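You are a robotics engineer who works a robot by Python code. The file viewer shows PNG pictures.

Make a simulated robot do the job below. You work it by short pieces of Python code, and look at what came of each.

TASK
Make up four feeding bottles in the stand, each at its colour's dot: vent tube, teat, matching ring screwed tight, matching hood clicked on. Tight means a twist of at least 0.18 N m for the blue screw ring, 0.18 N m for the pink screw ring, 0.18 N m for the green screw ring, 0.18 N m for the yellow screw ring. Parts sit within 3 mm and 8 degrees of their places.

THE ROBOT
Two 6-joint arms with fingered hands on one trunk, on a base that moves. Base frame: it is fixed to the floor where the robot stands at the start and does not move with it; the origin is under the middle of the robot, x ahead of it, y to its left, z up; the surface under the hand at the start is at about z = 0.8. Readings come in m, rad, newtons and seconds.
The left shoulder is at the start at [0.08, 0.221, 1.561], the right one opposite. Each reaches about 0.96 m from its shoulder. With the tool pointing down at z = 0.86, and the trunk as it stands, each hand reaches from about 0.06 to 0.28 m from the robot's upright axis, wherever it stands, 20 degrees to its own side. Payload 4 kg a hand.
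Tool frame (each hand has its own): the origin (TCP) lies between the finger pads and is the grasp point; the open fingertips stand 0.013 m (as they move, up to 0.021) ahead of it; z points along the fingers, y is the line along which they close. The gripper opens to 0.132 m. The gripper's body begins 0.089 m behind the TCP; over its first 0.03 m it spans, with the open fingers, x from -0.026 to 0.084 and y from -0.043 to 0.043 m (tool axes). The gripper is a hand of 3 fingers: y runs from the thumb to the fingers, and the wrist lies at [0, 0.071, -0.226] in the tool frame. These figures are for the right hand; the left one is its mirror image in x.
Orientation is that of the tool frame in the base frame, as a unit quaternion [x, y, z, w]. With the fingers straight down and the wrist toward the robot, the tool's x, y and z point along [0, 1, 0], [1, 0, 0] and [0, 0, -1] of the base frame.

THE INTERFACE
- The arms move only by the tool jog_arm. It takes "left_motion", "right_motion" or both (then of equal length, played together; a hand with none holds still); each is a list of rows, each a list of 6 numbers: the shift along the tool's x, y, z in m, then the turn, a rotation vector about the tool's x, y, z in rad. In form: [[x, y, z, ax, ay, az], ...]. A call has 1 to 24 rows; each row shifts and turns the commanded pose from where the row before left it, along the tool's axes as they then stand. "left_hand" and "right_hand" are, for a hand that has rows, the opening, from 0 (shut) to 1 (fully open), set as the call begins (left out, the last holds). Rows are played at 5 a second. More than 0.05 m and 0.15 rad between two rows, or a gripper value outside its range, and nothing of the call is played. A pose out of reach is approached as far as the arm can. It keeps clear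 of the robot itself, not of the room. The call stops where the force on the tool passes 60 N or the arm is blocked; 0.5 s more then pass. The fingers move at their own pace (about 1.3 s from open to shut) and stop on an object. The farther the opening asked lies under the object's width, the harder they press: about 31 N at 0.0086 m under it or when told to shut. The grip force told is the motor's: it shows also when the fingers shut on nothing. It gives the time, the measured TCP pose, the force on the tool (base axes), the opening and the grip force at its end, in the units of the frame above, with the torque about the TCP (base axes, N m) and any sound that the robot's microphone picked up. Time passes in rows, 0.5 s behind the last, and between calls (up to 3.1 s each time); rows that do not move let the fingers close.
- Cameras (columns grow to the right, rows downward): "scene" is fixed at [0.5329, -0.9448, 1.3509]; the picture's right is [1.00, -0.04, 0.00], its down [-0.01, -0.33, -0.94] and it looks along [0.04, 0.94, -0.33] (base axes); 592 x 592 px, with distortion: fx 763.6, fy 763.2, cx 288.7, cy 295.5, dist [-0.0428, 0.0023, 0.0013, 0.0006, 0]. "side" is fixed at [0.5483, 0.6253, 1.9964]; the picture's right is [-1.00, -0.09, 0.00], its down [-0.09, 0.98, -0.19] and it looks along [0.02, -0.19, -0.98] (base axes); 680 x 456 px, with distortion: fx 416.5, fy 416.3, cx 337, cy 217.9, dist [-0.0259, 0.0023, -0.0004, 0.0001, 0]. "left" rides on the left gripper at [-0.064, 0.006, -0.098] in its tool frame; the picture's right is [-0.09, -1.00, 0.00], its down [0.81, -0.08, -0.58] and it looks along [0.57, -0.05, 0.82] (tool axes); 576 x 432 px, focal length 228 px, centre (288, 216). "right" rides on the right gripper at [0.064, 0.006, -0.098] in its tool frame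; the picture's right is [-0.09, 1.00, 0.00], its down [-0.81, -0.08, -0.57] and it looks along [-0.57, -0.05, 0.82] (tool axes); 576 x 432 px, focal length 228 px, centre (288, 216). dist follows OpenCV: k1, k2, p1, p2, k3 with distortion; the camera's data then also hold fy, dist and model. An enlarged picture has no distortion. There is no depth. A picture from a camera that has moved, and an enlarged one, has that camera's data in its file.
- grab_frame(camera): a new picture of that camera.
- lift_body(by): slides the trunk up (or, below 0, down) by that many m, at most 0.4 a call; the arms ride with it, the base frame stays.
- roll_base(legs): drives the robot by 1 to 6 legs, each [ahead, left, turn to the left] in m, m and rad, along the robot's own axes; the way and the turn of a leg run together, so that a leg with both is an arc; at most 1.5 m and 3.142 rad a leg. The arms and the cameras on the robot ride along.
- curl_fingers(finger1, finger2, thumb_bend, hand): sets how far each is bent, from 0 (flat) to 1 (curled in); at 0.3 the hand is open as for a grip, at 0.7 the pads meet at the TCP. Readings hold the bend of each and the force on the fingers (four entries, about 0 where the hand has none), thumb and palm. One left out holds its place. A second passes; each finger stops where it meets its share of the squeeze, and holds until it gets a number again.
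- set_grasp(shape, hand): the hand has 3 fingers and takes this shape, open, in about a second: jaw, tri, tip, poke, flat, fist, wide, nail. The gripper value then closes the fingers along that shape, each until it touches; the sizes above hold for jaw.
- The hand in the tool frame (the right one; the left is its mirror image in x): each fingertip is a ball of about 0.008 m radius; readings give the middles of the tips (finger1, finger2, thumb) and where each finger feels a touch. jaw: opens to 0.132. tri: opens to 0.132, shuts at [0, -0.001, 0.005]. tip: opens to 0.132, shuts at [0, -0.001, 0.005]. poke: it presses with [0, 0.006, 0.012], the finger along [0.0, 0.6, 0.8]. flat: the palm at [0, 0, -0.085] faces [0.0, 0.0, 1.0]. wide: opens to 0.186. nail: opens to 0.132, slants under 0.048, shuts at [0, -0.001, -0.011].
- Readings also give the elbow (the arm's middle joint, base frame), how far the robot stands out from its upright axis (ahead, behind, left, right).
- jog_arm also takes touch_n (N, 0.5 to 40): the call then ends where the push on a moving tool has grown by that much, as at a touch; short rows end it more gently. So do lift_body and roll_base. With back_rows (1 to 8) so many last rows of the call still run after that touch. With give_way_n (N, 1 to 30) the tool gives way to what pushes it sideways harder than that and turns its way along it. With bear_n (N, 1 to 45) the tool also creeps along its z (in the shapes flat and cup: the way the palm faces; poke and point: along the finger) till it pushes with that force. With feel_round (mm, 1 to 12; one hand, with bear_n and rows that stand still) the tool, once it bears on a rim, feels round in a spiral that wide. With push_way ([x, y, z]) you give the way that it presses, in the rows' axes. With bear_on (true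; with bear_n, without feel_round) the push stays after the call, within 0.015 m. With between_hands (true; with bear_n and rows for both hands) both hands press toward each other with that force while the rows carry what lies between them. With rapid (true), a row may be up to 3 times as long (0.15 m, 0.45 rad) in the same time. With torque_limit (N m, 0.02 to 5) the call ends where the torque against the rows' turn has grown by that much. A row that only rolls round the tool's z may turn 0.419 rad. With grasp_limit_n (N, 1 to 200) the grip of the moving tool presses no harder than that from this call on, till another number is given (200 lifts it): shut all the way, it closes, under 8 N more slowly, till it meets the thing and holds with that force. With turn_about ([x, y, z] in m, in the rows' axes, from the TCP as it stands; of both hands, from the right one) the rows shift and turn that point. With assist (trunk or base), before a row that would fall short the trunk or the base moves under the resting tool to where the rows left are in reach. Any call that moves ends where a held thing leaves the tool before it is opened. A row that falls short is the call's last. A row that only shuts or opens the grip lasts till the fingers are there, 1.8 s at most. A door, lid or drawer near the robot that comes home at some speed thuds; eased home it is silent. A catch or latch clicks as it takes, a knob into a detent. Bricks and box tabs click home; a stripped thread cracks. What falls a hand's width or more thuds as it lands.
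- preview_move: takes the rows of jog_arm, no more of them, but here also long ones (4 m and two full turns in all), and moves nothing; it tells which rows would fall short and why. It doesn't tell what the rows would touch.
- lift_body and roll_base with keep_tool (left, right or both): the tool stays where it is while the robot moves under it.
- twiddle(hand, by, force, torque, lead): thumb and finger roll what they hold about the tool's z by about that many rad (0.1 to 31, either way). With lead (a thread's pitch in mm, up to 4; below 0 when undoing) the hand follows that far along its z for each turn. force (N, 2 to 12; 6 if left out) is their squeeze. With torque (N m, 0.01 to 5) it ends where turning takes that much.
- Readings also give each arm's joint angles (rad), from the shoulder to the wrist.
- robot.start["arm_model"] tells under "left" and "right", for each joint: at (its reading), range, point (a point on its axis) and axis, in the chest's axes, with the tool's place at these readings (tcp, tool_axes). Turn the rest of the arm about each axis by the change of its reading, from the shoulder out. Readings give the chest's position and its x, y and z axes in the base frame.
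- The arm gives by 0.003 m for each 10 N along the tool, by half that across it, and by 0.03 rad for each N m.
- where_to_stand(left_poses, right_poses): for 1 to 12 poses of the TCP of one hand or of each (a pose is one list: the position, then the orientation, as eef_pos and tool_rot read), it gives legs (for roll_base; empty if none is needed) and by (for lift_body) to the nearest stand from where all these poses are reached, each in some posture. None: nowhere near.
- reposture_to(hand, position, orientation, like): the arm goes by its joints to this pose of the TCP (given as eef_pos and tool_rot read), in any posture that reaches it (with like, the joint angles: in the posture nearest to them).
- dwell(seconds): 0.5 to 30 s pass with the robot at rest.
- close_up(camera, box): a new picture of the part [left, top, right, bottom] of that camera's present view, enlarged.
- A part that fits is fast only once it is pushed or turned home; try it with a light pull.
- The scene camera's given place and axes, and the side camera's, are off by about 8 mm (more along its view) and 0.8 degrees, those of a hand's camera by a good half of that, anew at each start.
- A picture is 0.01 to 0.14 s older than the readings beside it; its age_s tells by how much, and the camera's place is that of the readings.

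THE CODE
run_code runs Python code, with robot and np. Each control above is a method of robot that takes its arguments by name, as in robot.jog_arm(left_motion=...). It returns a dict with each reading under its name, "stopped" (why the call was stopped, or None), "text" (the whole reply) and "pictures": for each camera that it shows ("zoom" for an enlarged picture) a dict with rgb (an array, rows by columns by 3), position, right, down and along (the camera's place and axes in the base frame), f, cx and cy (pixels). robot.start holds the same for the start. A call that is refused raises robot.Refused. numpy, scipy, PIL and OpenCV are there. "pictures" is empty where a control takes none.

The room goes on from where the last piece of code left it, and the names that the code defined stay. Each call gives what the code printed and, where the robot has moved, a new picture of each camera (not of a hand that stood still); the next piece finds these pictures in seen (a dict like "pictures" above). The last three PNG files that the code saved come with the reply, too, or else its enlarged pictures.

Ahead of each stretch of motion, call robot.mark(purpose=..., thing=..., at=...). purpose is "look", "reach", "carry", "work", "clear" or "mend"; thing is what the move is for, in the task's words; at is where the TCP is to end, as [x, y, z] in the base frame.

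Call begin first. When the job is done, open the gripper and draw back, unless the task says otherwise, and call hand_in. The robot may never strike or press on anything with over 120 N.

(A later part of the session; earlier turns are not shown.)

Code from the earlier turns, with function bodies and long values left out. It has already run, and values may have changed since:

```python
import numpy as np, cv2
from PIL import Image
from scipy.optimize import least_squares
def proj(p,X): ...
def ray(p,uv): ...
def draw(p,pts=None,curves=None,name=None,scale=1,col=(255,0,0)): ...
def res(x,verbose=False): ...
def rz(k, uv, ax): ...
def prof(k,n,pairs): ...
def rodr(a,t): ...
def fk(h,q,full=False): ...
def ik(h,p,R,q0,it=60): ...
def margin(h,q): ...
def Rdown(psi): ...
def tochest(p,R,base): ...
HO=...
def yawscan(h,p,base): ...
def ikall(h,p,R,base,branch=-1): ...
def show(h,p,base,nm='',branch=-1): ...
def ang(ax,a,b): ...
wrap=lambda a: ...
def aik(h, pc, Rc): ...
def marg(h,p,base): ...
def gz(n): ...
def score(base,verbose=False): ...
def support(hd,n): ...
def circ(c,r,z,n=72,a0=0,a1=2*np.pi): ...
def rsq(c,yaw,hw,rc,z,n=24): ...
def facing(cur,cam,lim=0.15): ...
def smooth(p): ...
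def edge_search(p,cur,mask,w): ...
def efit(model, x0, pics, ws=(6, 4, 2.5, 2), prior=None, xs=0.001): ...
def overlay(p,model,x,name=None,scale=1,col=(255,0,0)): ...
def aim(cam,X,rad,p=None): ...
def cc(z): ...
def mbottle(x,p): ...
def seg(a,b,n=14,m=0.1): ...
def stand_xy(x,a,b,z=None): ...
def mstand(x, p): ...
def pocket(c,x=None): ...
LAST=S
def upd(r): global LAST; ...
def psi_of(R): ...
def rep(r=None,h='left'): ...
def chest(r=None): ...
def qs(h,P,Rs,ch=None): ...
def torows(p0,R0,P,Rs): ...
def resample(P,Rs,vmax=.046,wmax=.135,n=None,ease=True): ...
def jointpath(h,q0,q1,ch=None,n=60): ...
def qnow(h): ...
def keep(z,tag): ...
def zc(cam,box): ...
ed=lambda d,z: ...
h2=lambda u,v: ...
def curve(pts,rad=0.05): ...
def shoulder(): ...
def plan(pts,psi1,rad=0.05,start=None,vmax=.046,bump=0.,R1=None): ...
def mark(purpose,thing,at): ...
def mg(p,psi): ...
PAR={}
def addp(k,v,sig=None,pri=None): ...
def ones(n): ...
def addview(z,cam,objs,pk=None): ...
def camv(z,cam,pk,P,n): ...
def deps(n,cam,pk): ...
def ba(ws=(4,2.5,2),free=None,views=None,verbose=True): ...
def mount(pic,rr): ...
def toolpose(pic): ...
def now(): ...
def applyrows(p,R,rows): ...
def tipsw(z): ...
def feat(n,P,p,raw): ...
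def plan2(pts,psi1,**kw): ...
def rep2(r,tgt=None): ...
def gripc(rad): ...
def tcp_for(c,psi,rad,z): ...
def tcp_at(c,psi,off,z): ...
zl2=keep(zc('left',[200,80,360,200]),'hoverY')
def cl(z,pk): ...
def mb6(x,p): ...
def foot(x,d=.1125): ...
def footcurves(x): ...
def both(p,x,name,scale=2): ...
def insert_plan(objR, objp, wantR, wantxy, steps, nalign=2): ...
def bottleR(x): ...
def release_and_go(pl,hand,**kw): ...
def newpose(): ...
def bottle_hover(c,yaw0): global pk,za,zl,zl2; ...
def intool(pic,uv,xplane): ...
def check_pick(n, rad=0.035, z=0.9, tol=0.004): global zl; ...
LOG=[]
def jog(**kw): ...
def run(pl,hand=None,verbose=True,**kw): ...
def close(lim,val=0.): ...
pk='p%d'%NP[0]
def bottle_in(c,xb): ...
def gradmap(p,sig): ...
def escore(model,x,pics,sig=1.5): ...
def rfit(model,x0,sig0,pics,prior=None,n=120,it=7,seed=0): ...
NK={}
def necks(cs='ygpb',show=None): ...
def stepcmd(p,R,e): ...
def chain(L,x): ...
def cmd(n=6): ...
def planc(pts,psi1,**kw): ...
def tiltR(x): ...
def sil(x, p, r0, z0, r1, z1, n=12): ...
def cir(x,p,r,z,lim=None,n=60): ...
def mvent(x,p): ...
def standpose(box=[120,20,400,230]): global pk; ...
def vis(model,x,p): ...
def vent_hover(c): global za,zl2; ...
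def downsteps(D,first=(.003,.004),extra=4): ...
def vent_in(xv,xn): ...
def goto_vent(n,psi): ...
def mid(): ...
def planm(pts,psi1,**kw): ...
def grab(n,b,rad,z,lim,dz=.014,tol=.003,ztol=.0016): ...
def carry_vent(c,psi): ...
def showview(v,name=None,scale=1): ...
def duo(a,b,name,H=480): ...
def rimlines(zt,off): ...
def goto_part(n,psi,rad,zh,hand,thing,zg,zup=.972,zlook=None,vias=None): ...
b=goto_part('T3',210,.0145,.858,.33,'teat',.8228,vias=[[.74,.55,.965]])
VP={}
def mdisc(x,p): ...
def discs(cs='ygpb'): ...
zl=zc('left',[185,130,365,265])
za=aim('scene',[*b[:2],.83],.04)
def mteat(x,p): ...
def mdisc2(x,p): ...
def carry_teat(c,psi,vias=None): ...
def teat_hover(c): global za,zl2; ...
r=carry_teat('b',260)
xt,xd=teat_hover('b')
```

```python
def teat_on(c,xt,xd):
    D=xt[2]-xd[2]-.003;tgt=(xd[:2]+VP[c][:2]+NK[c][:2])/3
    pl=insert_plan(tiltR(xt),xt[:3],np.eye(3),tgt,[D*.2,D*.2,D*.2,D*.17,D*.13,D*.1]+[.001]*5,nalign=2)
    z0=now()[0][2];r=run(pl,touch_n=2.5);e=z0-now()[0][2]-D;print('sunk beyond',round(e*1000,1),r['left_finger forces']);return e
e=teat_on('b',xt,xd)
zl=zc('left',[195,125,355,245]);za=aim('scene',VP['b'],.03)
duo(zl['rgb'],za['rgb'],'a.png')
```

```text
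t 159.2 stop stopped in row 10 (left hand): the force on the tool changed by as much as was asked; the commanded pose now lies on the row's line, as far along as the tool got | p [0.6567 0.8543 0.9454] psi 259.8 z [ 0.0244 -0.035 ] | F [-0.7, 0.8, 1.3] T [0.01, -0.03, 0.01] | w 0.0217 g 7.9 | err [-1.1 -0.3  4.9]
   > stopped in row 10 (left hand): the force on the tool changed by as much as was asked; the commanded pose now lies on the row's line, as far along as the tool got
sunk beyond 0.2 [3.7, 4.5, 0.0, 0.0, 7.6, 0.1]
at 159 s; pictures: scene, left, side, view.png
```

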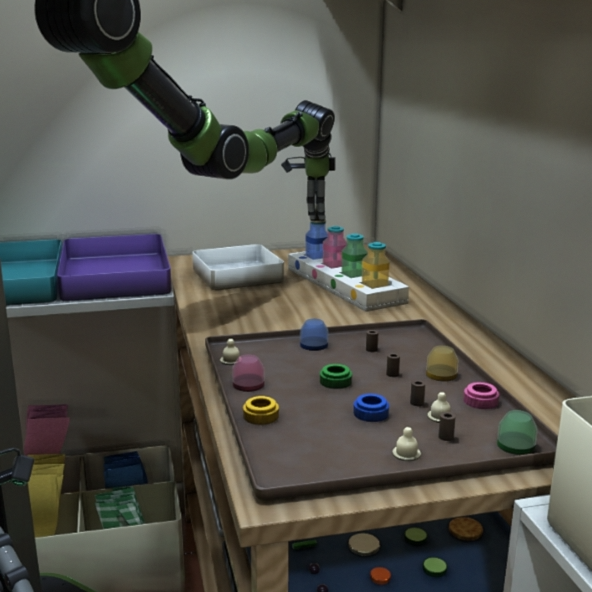

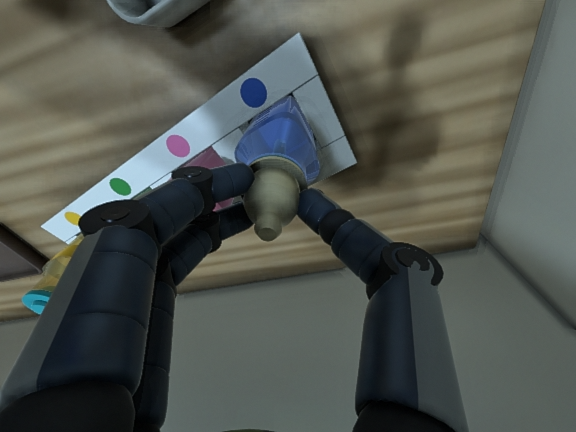

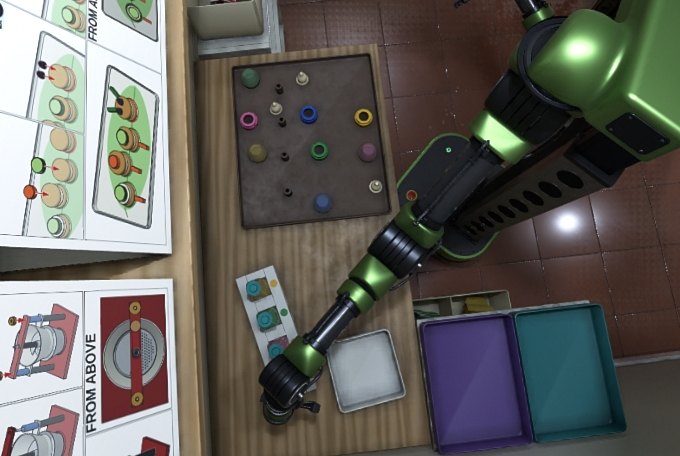

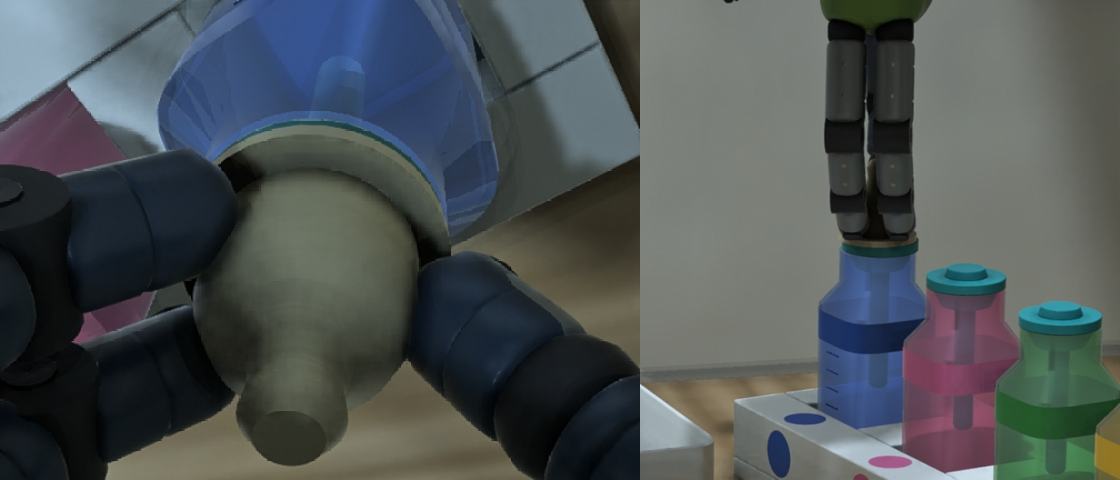

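```python
b=goto_part('T4',254,.0145,.856,.32,'teat',.8228,zup=.999,vias=[[.60,.72,.99],[.52,.46,.915]])
za=aim('scene',VP['b']+[0,0,.01],.03);duo(np.array(Image.open('pick.jpg')),za['rgb'],'a.png')
```

```text
17 0.18255640758854907
t 164.3 stop None | p [0.4856 0.3584 0.8994] psi 262.7 z [ 0.0028 -0.0065] | F [-0.1, -0.4, -0.2] T [0.0, -0.05, 0.0] | w 0.0432 g 0.0 | err [17.2 58.6 43.4]
   > left hand out of reach, approached as far as the arm can: row 16 (row 16: the arm would meet the robot's body; short by 0.041 m and 0.087 rad)
fits: le/T4:40,0.5
T4 seen off by [0.  0.8]
at 164 s; pictures: scene, left, side, view.png
```

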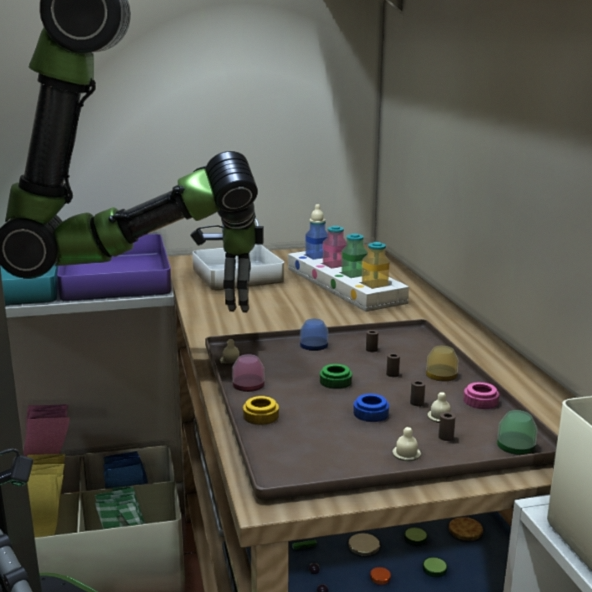

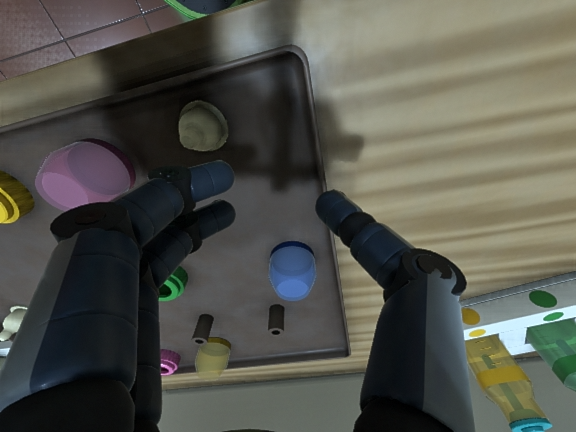

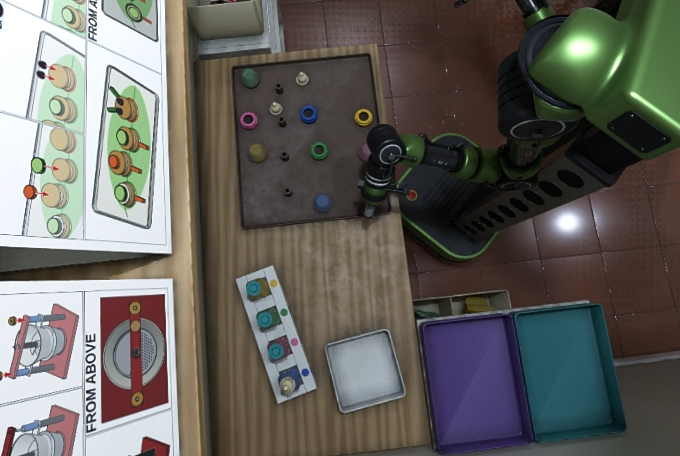

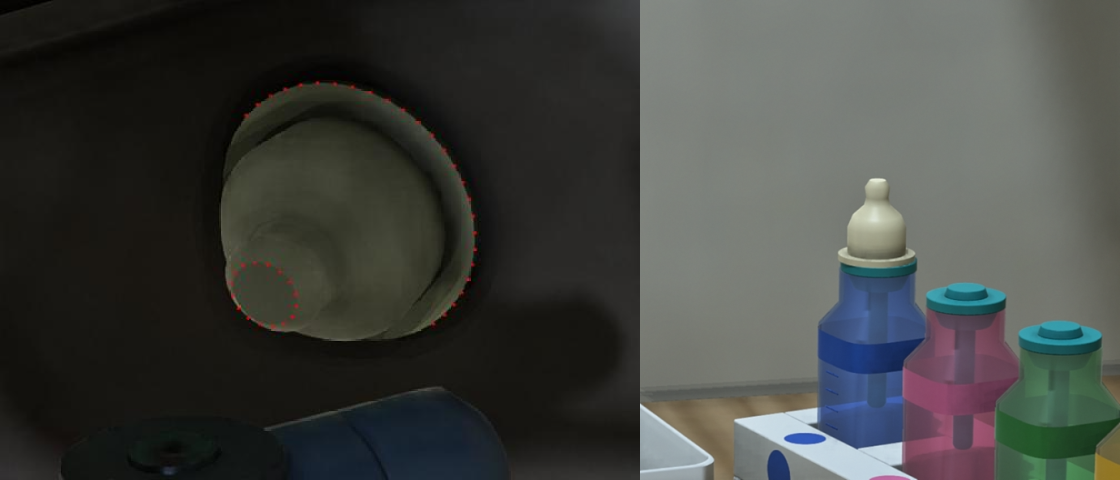

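```python
print(LAST['left_elbow'],LAST['left_joint angles'],LAST['chest position'])
def elbow(p,psi,dz=0):
    c,A=chest();c=c+[0,0,dz];q,m=qs('left',[p],[Rdown(np.radians(psi))],(c,A));return fk('left',q[0],True)[2][2].round(3),round(float(m.min()),2),int(m.argmin())
print('now',elbow(now()[0],262.7))
def pv(p,psi):
    p0,R0=now();P=[p0+(np.array(p)-p0)*t for t in (.34,.67,1)];Rs=[Rdown(np.radians(psi_of(R0)+(psi-psi_of(R0))*t)) for t in (.34,.67,1)]
    return robot.preview_move(left_motion=torows(p0,R0,P,Rs))['text'].split('\n')[0]
for psi in (254,265,275,285):
    print(psi,elbow([*PAR['T4'],.8228],psi),[elbow([*PAR['T4'],.8228],psi,dz) for dz in (.1,.18)],pv([*PAR['T4'],.8228],psi))
for n,xy_,ps in [('Ry',PAR['Ry'],(180,200,220)),('Hp',HO['Hp'][:2],(190,210,230))]:
    for psi in ps: print(n,psi,elbow([*xy_,.83],psi),pv([*xy_,.83],psi))
```

```text
[0.144, 0.2797, 1.0273] [0.632, -0.415, 0.0, 2.384, -0.698, -1.773, -1.943] [0.0711, 0.1459, 1.3857]
now (array([-0.011,  0.154, -0.36 ]), 0.2, 2)
254 (array([-0.06 ,  0.171, -0.348]), 0.34, 4) [(array([-0.05 ,  0.174, -0.352]), 0.55, 4), (array([-0.024,  0.183, -0.361]), 0.72, 4)] left hand would fall short: row 1, 2, 3 (row 1: the arm would meet the robot's body; short by 0.032 m and 0.052 rad; the last pose is in reach with the trunk moved by 0.2 m; with assist the robot looks for a place from which the rows are in reach)
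265 (array([-0.047,  0.174, -0.353]), 0.2, 4) [(array([-0.038,  0.178, -0.356]), 0.42, 4), (array([-0.013,  0.186, -0.364]), 0.59, 4)] left hand would fall short: row 1, 2, 3 (row 1: the arm would meet the robot's body; short by 0.032 m and 0.017 rad; the last pose is in reach with the trunk moved by 0.15 m; with assist the robot looks for a place from which the rows are in reach)
275 (array([-0.035,  0.177, -0.357]), 0.09, 4) [(array([-0.027,  0.18 , -0.36 ]), 0.31, 4), (array([-0.003,  0.189, -0.367]), 0.49, 4)] left hand would fall short: row 1, 2, 3 (row 1: the arm would meet the robot's body; short by 0.031 m and 0.07 rad; the last pose is in reach with the trunk moved by 0.15 m; with assist the robot looks for a place from which the rows are in reach)
285 (array([-0.023,  0.179, -0.361]), -0.01, 4) [(array([-0.016,  0.182, -0.363]), 0.21, 4), (array([ 0.008,  0.191, -0.369]), 0.4, 4)] left hand would fall short: row 1, 2, 3 (row 1: the arm would meet the robot's body; short by 0.028 m and 0.105 rad; the last pose is in reach with the trunk moved by 0.05 m; with assist the robot looks for a place from which the rows are in reach)
Ry 180 (array([ 0.01 ,  0.231, -0.37 ]), 0.49, 2) left hand would fall short: row 1, 2, 3 (row 1: the arm would meet the robot's body; short by 0.094 m and 0.489 rad; another posture of the arm reaches the last pose; with assist the robot looks for a place from which the rows are in reach)
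Ry 200 (array([ 0.031,  0.229, -0.373]), 0.49, 4) left hand would fall short: row 1, 2, 3 (row 1: the arm would meet the robot's body; short by 0.093 m and 0.367 rad; another posture of the arm reaches the last pose; with assist the robot looks for a place from which the rows are in reach)
Ry 220 (array([ 0.055,  0.224, -0.375]), 0.26, 4) left hand would fall short: row 1, 2, 3 (row 1: the arm would meet the robot's body; short by 0.09 m and 0.227 rad; another posture of the arm reaches the last pose; with assist the robot looks for a place from which the rows are in reach)
Hp 190 (array([-0.067,  0.206, -0.348]), 0.34, 2) left hand would fall short: row 1, 2, 3 (row 1: the arm would meet the robot's body; short by 0.059 m and 0.419 rad; another posture of the arm reaches the last pose; with assist the robot looks for a place from which the rows are in reach)
Hp 210 (array([-0.048,  0.217, -0.355]), 0.37, 2) left hand would fall short: row 1, 2, 3 (row 1: the arm would meet the robot's body; short by 0.059 m and 0.314 rad; another posture of the arm reaches the last pose; with assist the robot looks for a place from which the rows are in reach)
Hp 230 (array([-0.023,  0.22 , -0.363]), 0.33, 4) left hand would fall short: row 1, 2, 3 (row 1: the arm would meet the robot's body; short by 0.058 m and 0.192 rad; another posture of the arm reaches the last pose; with assist the robot looks for a place from which the rows are in reach)
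at 164 s; pictures: scene, side
```

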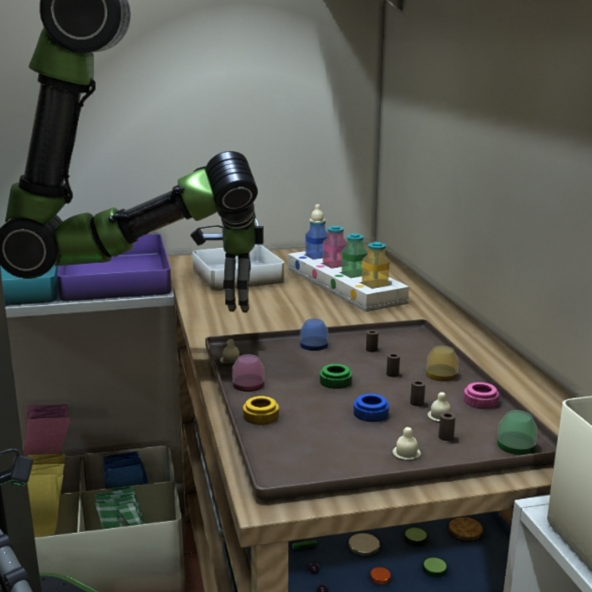

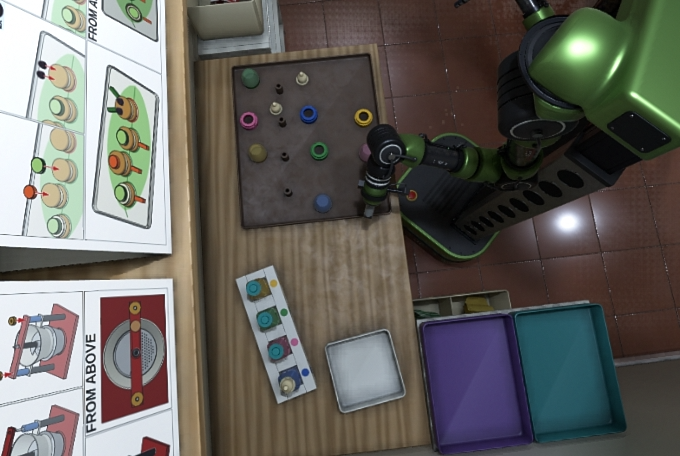

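```python
def run(pl,hand=None,verbose=True,**kw):
    assert pl['m'].min()>0.02,('margin',pl['m'],pl['j'])
    assert len(pl['rows'])<=24,len(pl['rows'])
    t_=robot.preview_move(left_motion=pl['rows'])['text'].split('\n')[0]
    assert 'every row' in t_,t_
    if hand is not None: kw['left_hand']=float(hand)
    r=jog(left_motion=pl['rows'],**kw)
    if verbose: rep2(r,pl['P'][-1])
    return r
def rep2(r,tgt=None):
    p,R=now()
    print('t %.1f %s| p'%(r['time_s'],'STOP ' if r['stopped'] else ''),p,'psi %.1f'%psi_of(R),'z',R[:2,2],'| F',r['left_wrist_force'],'T',r['left_wrist_torque'],'| w',r['left_grip_width'],'g',r['left_grip_force'],'' if tgt is None else '| err %s'%((p-tgt)*1000).round(1))
    for l in r['text'].split('\n'):
        if not l.startswith(('left_','right_','time_s','trunk','robot x','stands','chest','left joints')): print('   >',l.split('; the commanded')[0])
_cmd=cmd
def cmd(n=6): return _cmd(n) if LOG else now()
mark('reach','teat',[*PAR['T4'],.8228])
r=upd(robot.lift_body(by=0.09,keep_tool='left'));rep2(r);LOG_OLD=LOG[:];LOG.clear()
tg=tcp_for(PAR['T4'],287,.0145,.856)
pl=planc([[tg[0]+.004,tg[1]+.008,.885],tg],287,rad=.025,vmax=.03);print(pl['m'])
r=run(pl)
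b=check_pick('T4',z=.82)
r=grab('T4',b,.0145,.8228,8,dz=.022)
assert .019<r['left_grip_width']<.027
zl=zc('left',[185,130,365,265]);za=aim('scene',[*b[:2],.83],.04)
duo(zl['rgb'],za['rgb'],'a.png',H=360)
```

```text
t 164.9 | p [0.4857 0.3584 0.8992] psi 262.6 z [ 0.0028 -0.0063] | F [0.0, 0.2, 0.5] T [0.05, 0.03, -0.03] | w 0.0432 g 0.0 
   > left hand out of reach, approached as far as the arm can: row 1
[ 0.1828  0.0917 -0.0083 -0.0935 -0.1087 -0.1059]
Traceback (most recent call last):
  File "code70", line 22, in <module>
    r=run(pl)
  File "code70", line 3, in run
    assert pl['m'].min()>0.02,('margin',pl['m'],pl['j'])
           ^^^^^^^^^^^^^^^^^^
AssertionError: ('margin', array([ 0.1828,  0.0917, -0.0083, -0.0935, -0.1087, -0.1059]), array([4, 4, 4, 4, 4, 4]))
at 165 s; pictures: scene, side
```

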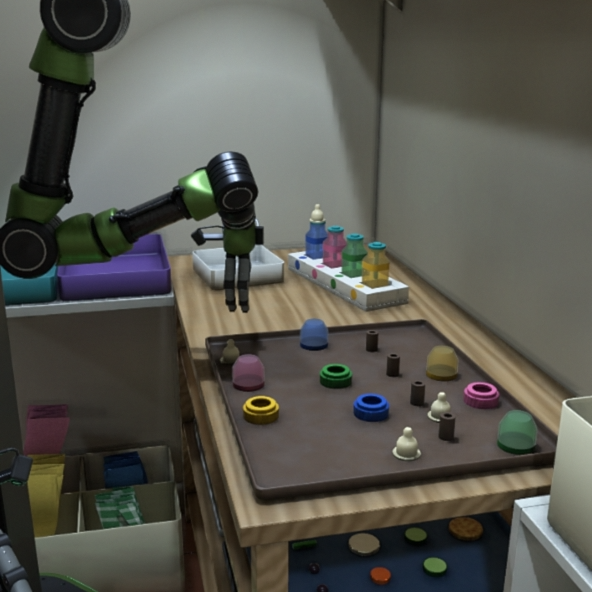

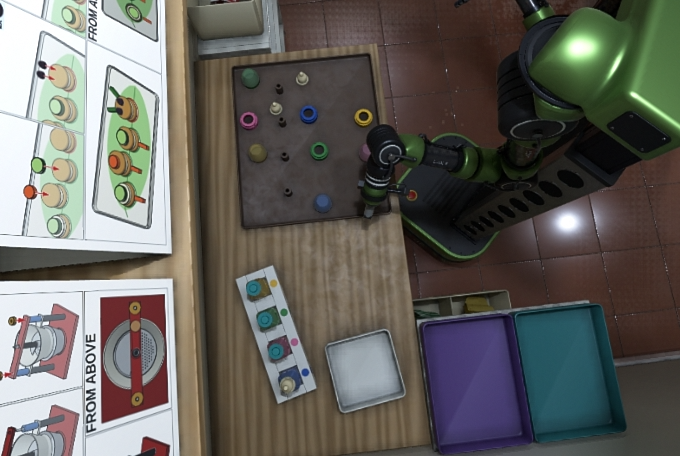

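```python
print(LAST['chest position'])
r=upd(robot.lift_body(by=0.09));rep2(r);LOG.clear();print(LAST['chest position'])
tg=tcp_for(PAR['T4'],287,.0145,.856)
ok=False
for vias in ([[tg[0]+.005,tg[1]+.012,.89]],[[.495,.335,.92],[tg[0]+.005,tg[1]+.005,.885]],[[.51,.33,.93],[tg[0]+.008,tg[1],.885]]):
    pl=planc(vias+[tg],287,rad=.025,vmax=.035);t_=robot.preview_move(left_motion=pl['rows'])['text'].split('\n')[0];print(pl['m'],t_)
    if 'every row' in t_ and pl['m'].min()>.02: ok=True;break
assert ok
r=run(pl)
b=check_pick('T4',z=.82)
r=grab('T4',b,.0145,.8228,8,dz=.022)
assert .019<r['left_grip_width']<.027
zl=zc('left',[185,130,365,265]);za=aim('scene',[*b[:2],.83],.04)
duo(zl['rgb'],za['rgb'],'a.png',H=360)
```

```text
[0.0711, 0.1459, 1.3857]
t 166.7 | p [0.4851 0.3599 0.9881] psi 262.7 z [ 0.0037 -0.0051] | F [0.3, -0.2, 0.3] T [0.04, -0.01, -0.01] | w 0.0432 g 0.0 
[0.0715, 0.146, 1.4781]
[0.2234 0.1863 0.1457 0.1151 0.1075 0.107 ] left hand would fall short: row 1, 2, 3, 4, 5, 6 (row 1: the arm would meet the robot's body; short by 0.013 m and 0.035 rad; another posture of the arm reaches the last pose; with assist the robot looks for a place from which the rows are in reach)
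[0.2383 0.2337 0.2189 0.161  0.1009 0.0976 0.107 ] every row is in reach
t 168.6 | p [0.4678 0.2989 0.8573] psi 287.1 z [ 0.0033 -0.0004] | F [0.4, -0.9, 0.5] T [-0.01, 0.02, 0.0] | w 0.0432 g 0.0 | err [ 0.4 -0.9  1.3]
fits: le/T4:39,0.2
T4 seen off by [-1.1  0.9]
t 170.0 | p [0.4667 0.3011 0.8224] psi 286.9 z [-0.0016 -0.0034] | F [-0.4, 0.2, -0.4] T [0.01, 0.0, 0.01] | w 0.0432 g 0.2 | err [-0.1  0.9 -0.4]
t 171.4 | p [0.4669 0.301  0.8224] psi 286.9 z [-0.0012 -0.0034] | F [0.4, -0.5, 0.6] T [0.0, 0.04, 0.0] | w 0.0221 g 8.5 
   tips [[-0.013, 0.0189, 0.0066], [0.0121, 0.0195, 0.0048], [-0.0002, -0.0179, 0.0037]] [4.2, 4.0, 0.0, 0.0, 8.1, 0.0]
at 171 s; pictures: scene, right, left, side, view.png
```

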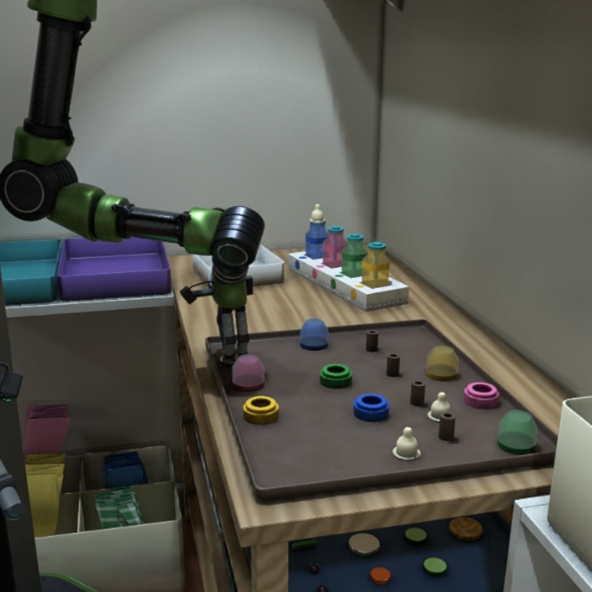

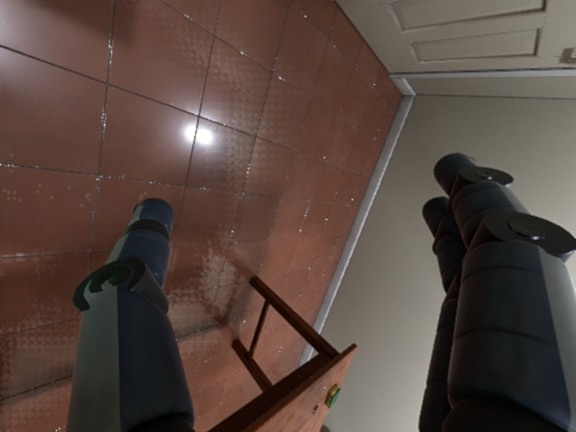

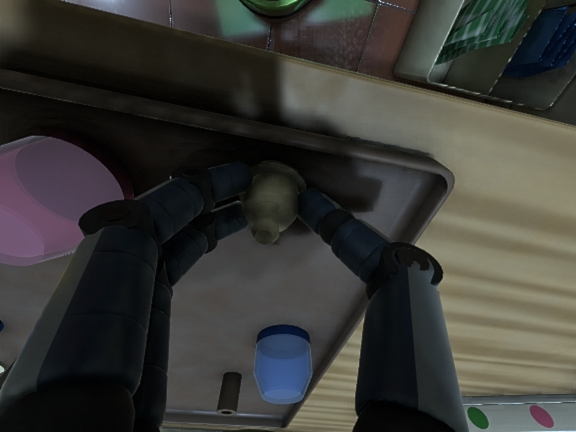

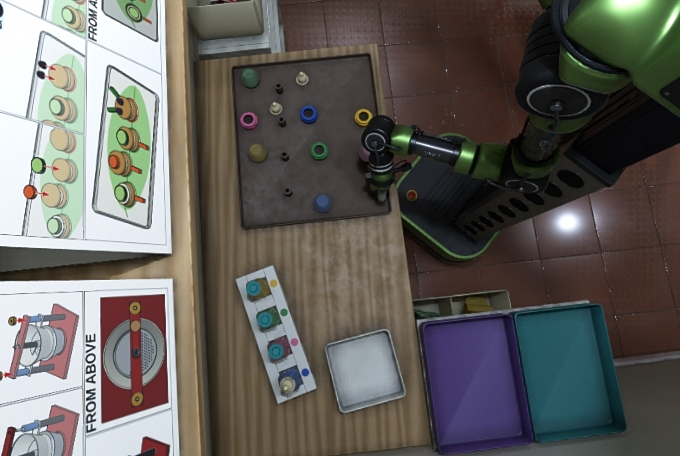

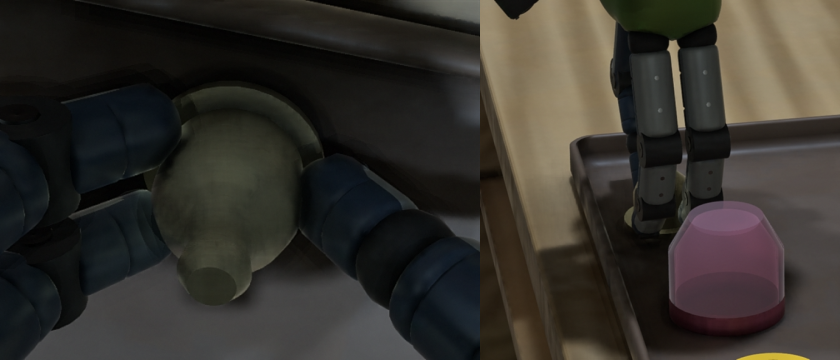

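```python
p,R=cmd();tg=tcp_at(VP['p'],257,(-.0005,.002),.954)
pl=planc([[p[0],p[1],.865],[.555,.36,.915],[.645,.62,.975],[tg[0],tg[1],.975],tg],257,rad=[.02,.05,.07,.02],vmax=.044);print(len(pl['P']),pl['m'].min())
mark('carry','teat',[tg[0],tg[1],.944])
r=run(pl)
xt,xd=teat_hover('p')
```

```text
16 0.09782485036458244
t 175.9 | p [0.694  0.7764 0.9559] psi 256.8 z [-0.0073  0.0017] | F [0.1, 0.2, 0.1] T [-0.02, 0.0, -0.03] | w 0.0218 g 8.2 | err [ 0.3 -1.   1.9]
fits: le/stand:283,0.3
pose fix [-0.8  0.2  0.6 -0.1  0.1 -1.1]
teat [ 0.6939  0.7728  0.9419 -0.0197 -0.0491] (94, 0.44) in tool [0.0008 0.0035 0.014 ]
disc [ 0.693   0.7759  0.9276  0.     -0.    ] (100, 0.37) vs side [0.3 0.4 0.4] teat-disc [ 0.9 -3.  14.4]
at 176 s; pictures: scene, left, side, view.png
```

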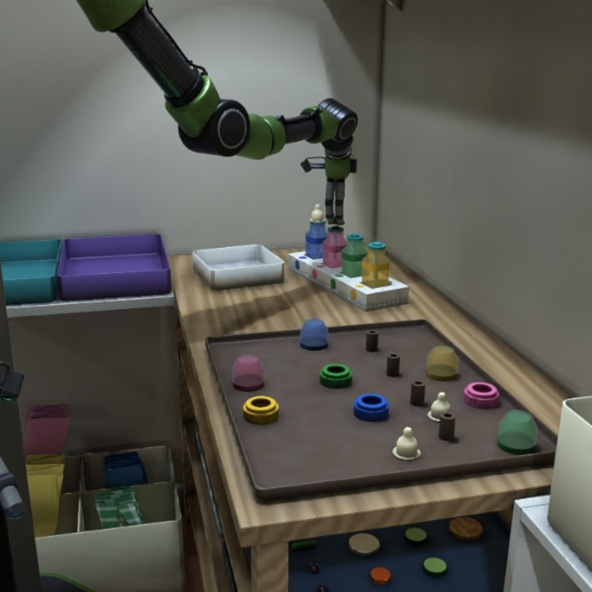

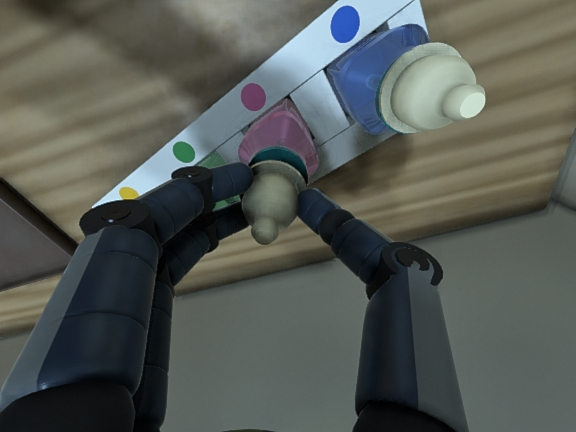

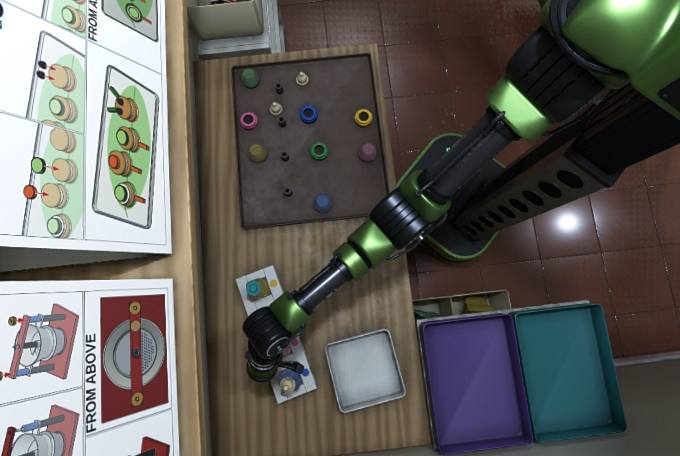

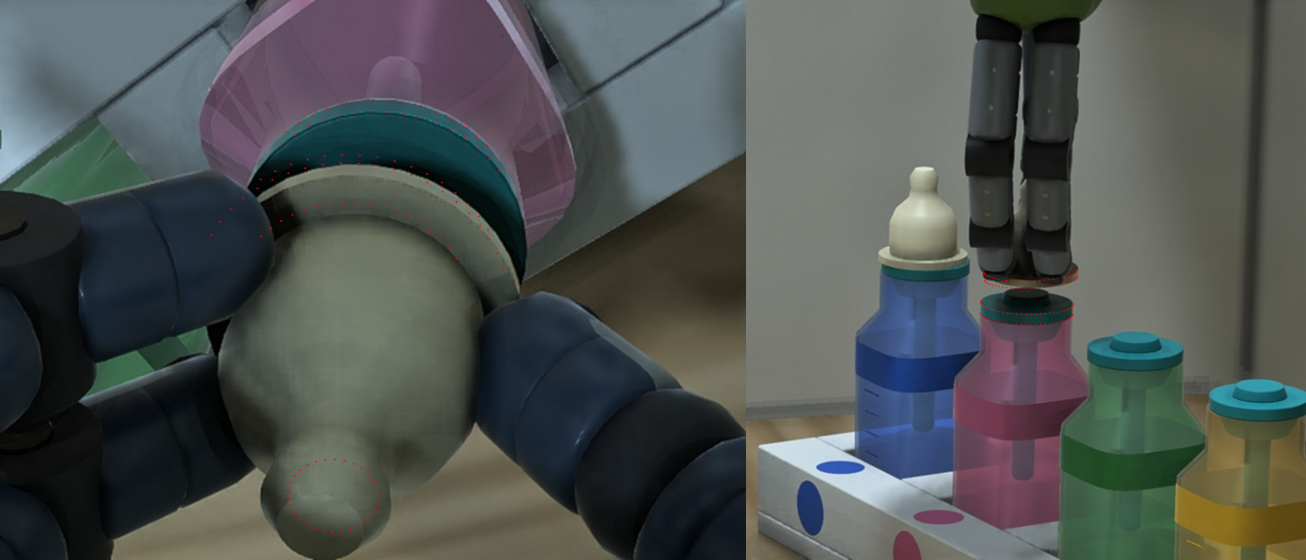

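```python
def revol(x,p,prof,n=48,cut=None):
    R=tiltR(x);c=np.array(x[:3]);cam=R.T@(p['position']-c);a=np.linspace(0,2*np.pi,n,endpoint=False);u=np.stack([np.cos(a),np.sin(a)],1);out=[]
    prof=np.array(prof)
    for i in range(1,len(prof)-1):
        r,z=prof[i];pts=np.c_[r*u,np.full(n,z)];v=cam-pts;f=[]
        for j in (i-1,i):
            d=prof[j+1]-prof[j];f.append((v[:,:2]*u).sum(1)*d[1]-v[:,2]*d[0])
        d0=prof[i]-prof[i-1];d1=prof[i+1]-prof[i];convex=d0[0]*d1[1]-d0[1]*d1[0]>0
        out.append((pts@R.T+c,(f[0]*f[1]<0)&convex))
    return out
zt=aim('scene',VP['b']+[0,0,.02],.02);q=cc(zt)
# outline of the standing teat, row by row
im=q['rgb'].astype(int);top=proj(q,VP['b']+[0,0,.0395])[0];bot=proj(q,VP['b']+[0,0,.012])[0];pr=[]
for v in range(int(top[1])-2,int(bot[1]),5):
    row=im[v];u0=int(top[0]);bg=row[u0-70];m=np.abs(row[u0-48:u0+48]-bg).sum(1)>28;idx=np.where(m)[0]
    if len(idx):
        o,d=ray(q,(u0-48+(idx[0]+idx[-1])/2,v));t_=((VP['b'][:2]-o[:2])@d[:2])/(d[:2]@d[:2]);pr.append(((idx[-1]-idx[0]+1)/2*t_/q['f']*1000,((o+t_*d)[2]-.9309)*1000))
print(np.array(pr).round(1).tolist())
TP=[(.0145,0),(.0145,.010),(.0135,.015),(.0105,.020),(.0055,.0245),(.0055,.028),(.0062,.032),(.0041,.0365),(0,.0365)]
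_mteat=mteat
def mteat(x,p):
    return _mteat(x,p)+(revol(x,p,TP) if p.get('cam')=='left' else [])
pics=[cl(zl2,pk),cc(za)];p,R=now()
out=[rfit(mteat,[*(p+R@[0,.002,.0137]),0,0],[.0015,.0015,.001,.04,.04],pics,n=100,it=7,seed=s) for s in range(3)]
for o in out: print(o)
xt=max(out,key=lambda o:o[2])[0];print('teat-disc',((xt[:3]-xd[:3])*1000).round(1))
duo(*[draw(q,curves=vis(mteat,xt,q)+vis(mdisc2,xd,q),scale=2) for q in pics],'a.png',H=560)
```

```text
[[12.4, 36.6], [13.0, 34.6], [13.4, 32.6], [13.2, 30.6], [13.0, 28.6], [13.4, 26.5], [13.6, 24.5], [15.2, 22.5], [16.0, 20.4], [16.6, 18.4], [17.2, 16.4], [17.6, 14.3], [17.8, 12.3], [17.6, 10.3]]
(array([ 0.6949,  0.7738,  0.9433,  0.0044, -0.119 ]), (134, 0.73), np.float64(1206.5872968027497))
(array([ 0.6954,  0.7737,  0.942 , -0.0178, -0.094 ]), (134, 0.58), np.float64(1167.02869927607))
(array([ 0.6953,  0.7738,  0.9429,  0.0027, -0.1216]), (134, 0.6), np.float64(1202.9457673588636))
teat-disc [ 2.  -2.  15.8]
at 176 s; pictures: view.png
```

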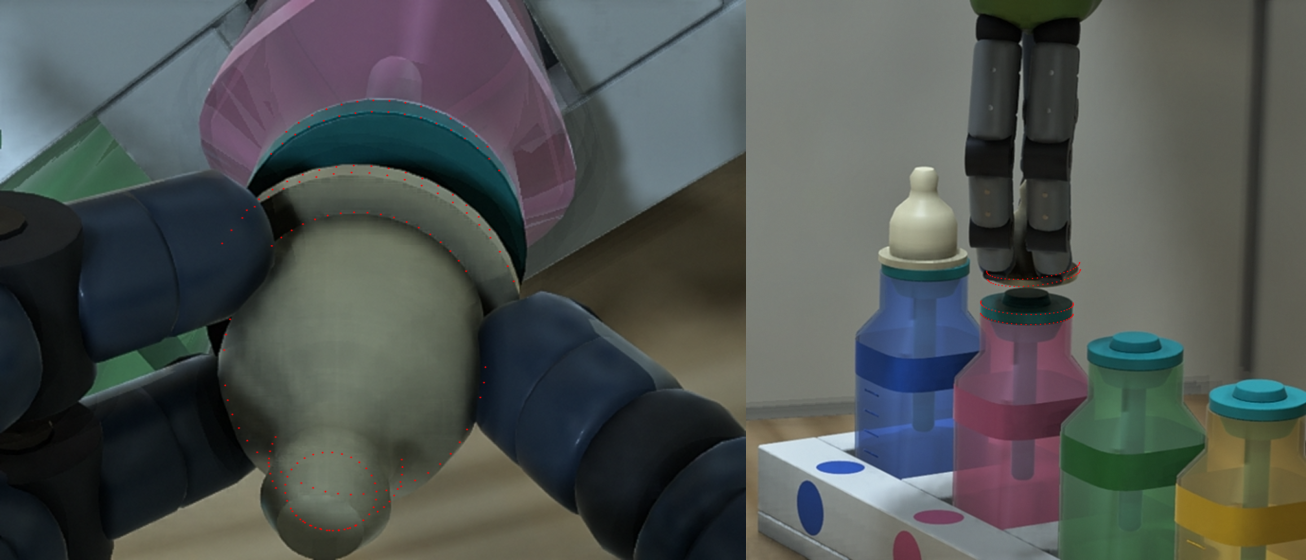

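```python
tipuv=np.array([326,527])*432/560
def r_(x):
    tip=np.array(x[:3])+tiltR(x)@[0,0,.0365];return np.r_[proj(pics[0],tip)[0]-tipuv,(x[:3]-[.6952,.7740,.9420])/[.0003,.0003,.0002],x[3:]/.1]
x0=least_squares(r_,[.6952,.774,.942,0,0],x_scale=.001).x;print(x0)
xt,st=efit(mteat,x0,pics,ws=(4,3,2));print(xt,st,escore(mteat,xt,pics),'teat-disc',((xt[:3]-xd[:3])*1000).round(1))
def bright(p): 
    q=dict(p);q['rgb']=(255*np.clip(p['rgb']/170.,0,1)**.75).astype(np.uint8);return q
a=draw(bright(pics[0]),curves=vis(mteat,xt,pics[0]),scale=2)[150:,250:900];bb=draw(bright(pics[1]),curves=vis(mteat,xt,pics[1]),scale=5)[1200:1800,1150:1850]
duo(a,bb,'a.png',H=600)
```

```text
[0.6952 0.774  0.942  0.0487 0.0085]
[ 0.6945  0.774   0.9432  0.0533 -0.0008] (162, 0.38) 1370.488220501965 teat-disc [ 1.5 -1.9 15.7]
at 176 s; pictures: view.png
```

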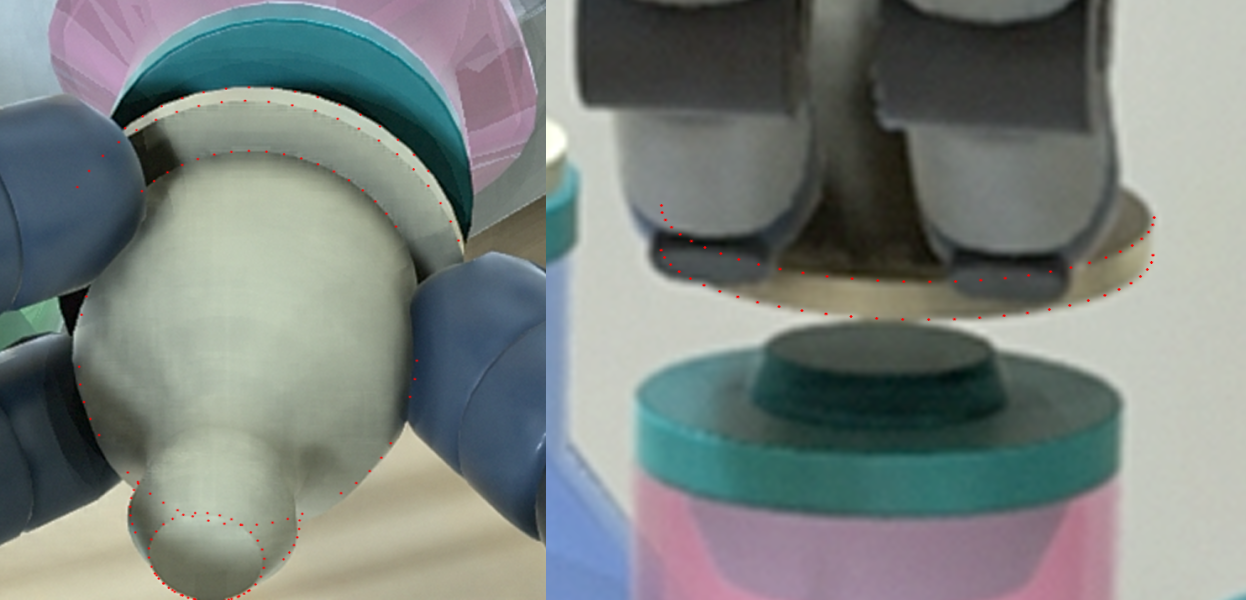

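```python
def multifit(model,x0,sig0,pics,n=14,seed=0,prior=None):
    rng=np.random.default_rng(seed);out=[]
    X=np.array(x0)+rng.normal(size=(400,len(x0)))*np.array(sig0);X[0]=x0
    sc=np.array([escore(model,x,pics,2.5) for x in X]);sc[0]=1e9
    for x in X[np.argsort(-sc)[:n]]:
        y,st=efit(model,x,pics,ws=(6,3,2),prior=prior);out.append((y,st,escore(model,y,pics)))
    out.sort(key=lambda o:-o[2]);print('   scores',[int(o[2]) for o in out[:6]]);return out[0]
def teat_hover(c):
    global zl2,za,pics
    standpose([100,0,420,240]);p,R=now()
    zl2=keep(zc('left',[190,130,360,258]),'t');za=keep(aim('scene',VP[c]+[0,0,.01],.03),'t')
    pics=[cl(zl2,pk),cc(za)]
    xt,st,sc=multifit(mteat,[*(p+R@[0,.002,.0135]),*(.04*R[:2,0])],[.0012,.0012,.001,.025,.025],pics)
    print('teat',xt,st,'in tool',R.T@(xt[:3]-p))
    xd,st=efit(mdisc2,[*VP[c],0,0],pics,prior=lambda y:np.r_[(y[:3]-VP[c])/.0002,y[3:]/.001],ws=(5,3,2))
    print('disc',xd,st,'vs side',((xd[:3]-VP[c])*1000).round(1),'teat-disc',((xt[:3]-xd[:3])*1000).round(1))
    duo(*[draw(bright(q),curves=vis(mteat,xt,q)+vis(mdisc2,xd,q),scale=2) for q in pics],'a.png',H=520)
    return xt,xd
e=teat_on('p',xt,xd);assert abs(e)<.0018
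b=goto_part('T2',200,.0145,.864,.32,'teat',.8228,zup=.999,vias=[[.72,.56,.99]])
r=grab('T2',b,.0145,.8228,8,dz=.028)
assert .019<r['left_grip_width']<.027
r=carry_teat('g',250)
xt,xd=teat_hover('g')
```

```text
t 178.3 STOP | p [0.6919 0.7802 0.9435] psi 256.9 z [-0.0071 -0.0505] | F [0.5, -1.8, 0.9] T [0.0, 0.0, 0.02] | w 0.0218 g 8.3 | err [-0.5  1.4  5.4]
   > stopped in row 9 (left hand): the force on the tool changed by as much as was asked
sunk beyond -0.3 [4.2, 4.5, 0.0, 0.0, 8.1, 0.0]
19 0.4348130672912065
t 183.8 | p [0.7909 0.0811 0.8626] psi 199.9 z [-0.0013  0.0033] | F [0.6, 0.8, -0.7] T [-0.02, 0.01, 0.0] | w 0.042 g 0.0 | err [-2.1  0.8 -1.4]
fits: le/T2:39,0.6
T2 seen off by [-0.6  1.2]
t 185.4 | p [0.7928 0.0798 0.82  ] psi 200.0 z [-0.0027  0.0039] | F [-0.4, 0.5, 0.5] T [-0.01, 0.0, -0.02] | w 0.042 g 0.1 | err [ 0.1 -1.1 -2.8]
Traceback (most recent call last):
  File "code75", line 22, in <module>
    r=grab('T2',b,.0145,.8228,8,dz=.028)
  File "code60", line 9, in grab
    p,R=now();assert np.linalg.norm(p-tg)<tol and abs(p[2]-tg[2])<ztol
                     ^^^^^^^^^^^^^^^^^^^^^^^^^^^^^^^^^^^^^^^^^^^^^^^^^
AssertionError
at 185 s; pictures: scene, left, side, 489_zoom.png
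```

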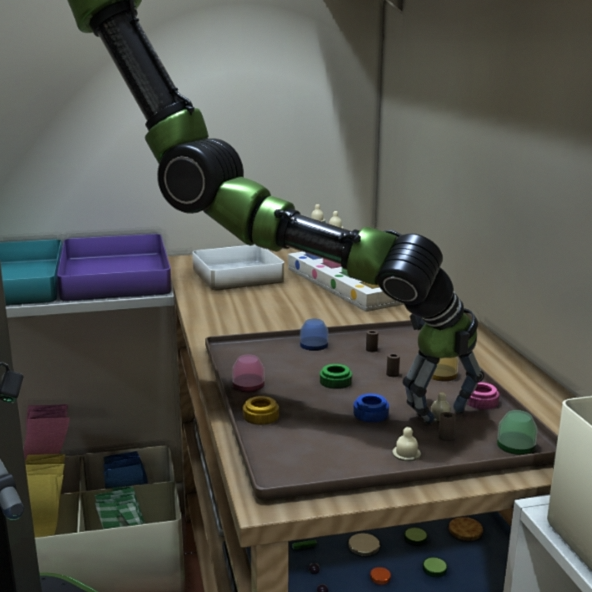

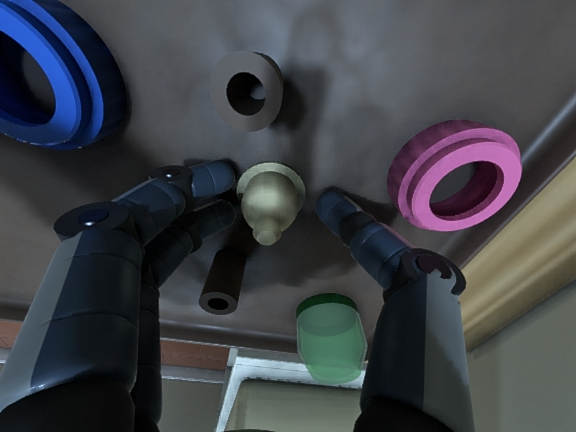

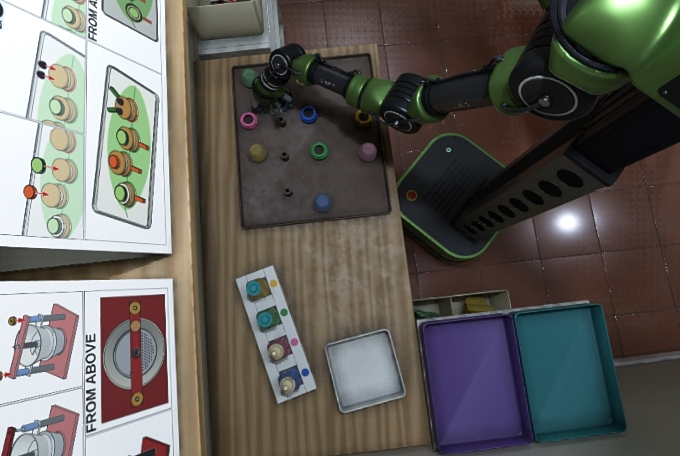

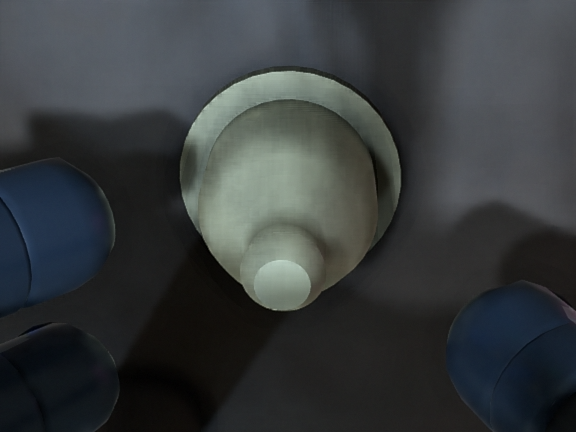

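```python
p,R=now();zl=zc('left',[190,130,360,258])
x,st=efit(mteat,[*PAR['T2'],.8093,0,0],[cc(zl)],prior=lambda y:y[3:]/.002,ws=(10,6,3,2));it=R.T@(x[:3]-p);print(x,st,'in tool',it,LAST['left_eef_pos'],cmd()[0])
dz=float(np.clip(it[2]-.0135,-.003,0))
r=jog(left_motion=[[0,0,dz,0,0,0],[0]*6],left_hand=0,grasp_limit_n=8);rep2(r);print(r['left_fingertips'],r['left_finger forces'])
if r['left_grip_force']<3: r=close(8)
assert .019<r['left_grip_width']<.027
r=carry_teat('g',250)
xt,xd=teat_hover('g')
```

```text
[ 0.7909  0.0784  0.808  -0.      0.0003] (128, 0.26) in tool [0.0007 0.0022 0.012 ] [0.7934, 0.0805, 0.8202] [0.7931 0.0805 0.8219]
t 187.2 | p [0.7948 0.0802 0.8242] psi 199.9 z [-0.0021  0.004 ] | F [-0.3, -0.1, 0.4] T [-0.01, -0.03, 0.02] | w 0.0225 g 8.2 
[[-0.0118, 0.0168, 0.0053], [0.0124, 0.0167, 0.0049], [0.0, -0.0192, 0.0025]] [3.5, 3.7, 0.0, 0.0, 7.3, 0.0]
18 0.4609205058893071
t 191.4 | p [0.7307 0.7043 0.953 ] psi 249.9 z [-0.0048 -0.0025] | F [0.7, 0.4, -0.2] T [0.03, 0.02, 0.02] | w 0.022 g 8.1 | err [ 1.   1.3 -1.5]
fits: le/stand:230,0.3
pose fix [-0.6  0.5  0.2 -1.2 -0.9 -1. ]
   scores [1407, 1407, 1407, 1406, 1402, 1401]
teat [ 0.7316  0.7036  0.94    0.0181 -0.0156] (179, 0.3) in tool [0.0012 0.0004 0.0131]
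disc [ 0.7292  0.7013  0.928  -0.     -0.    ] (101, 0.37) vs side [0.2 0.2 0.7] teat-disc [ 2.4  2.2 11.9]
at 191 s; pictures: scene, left, side, view.png
```

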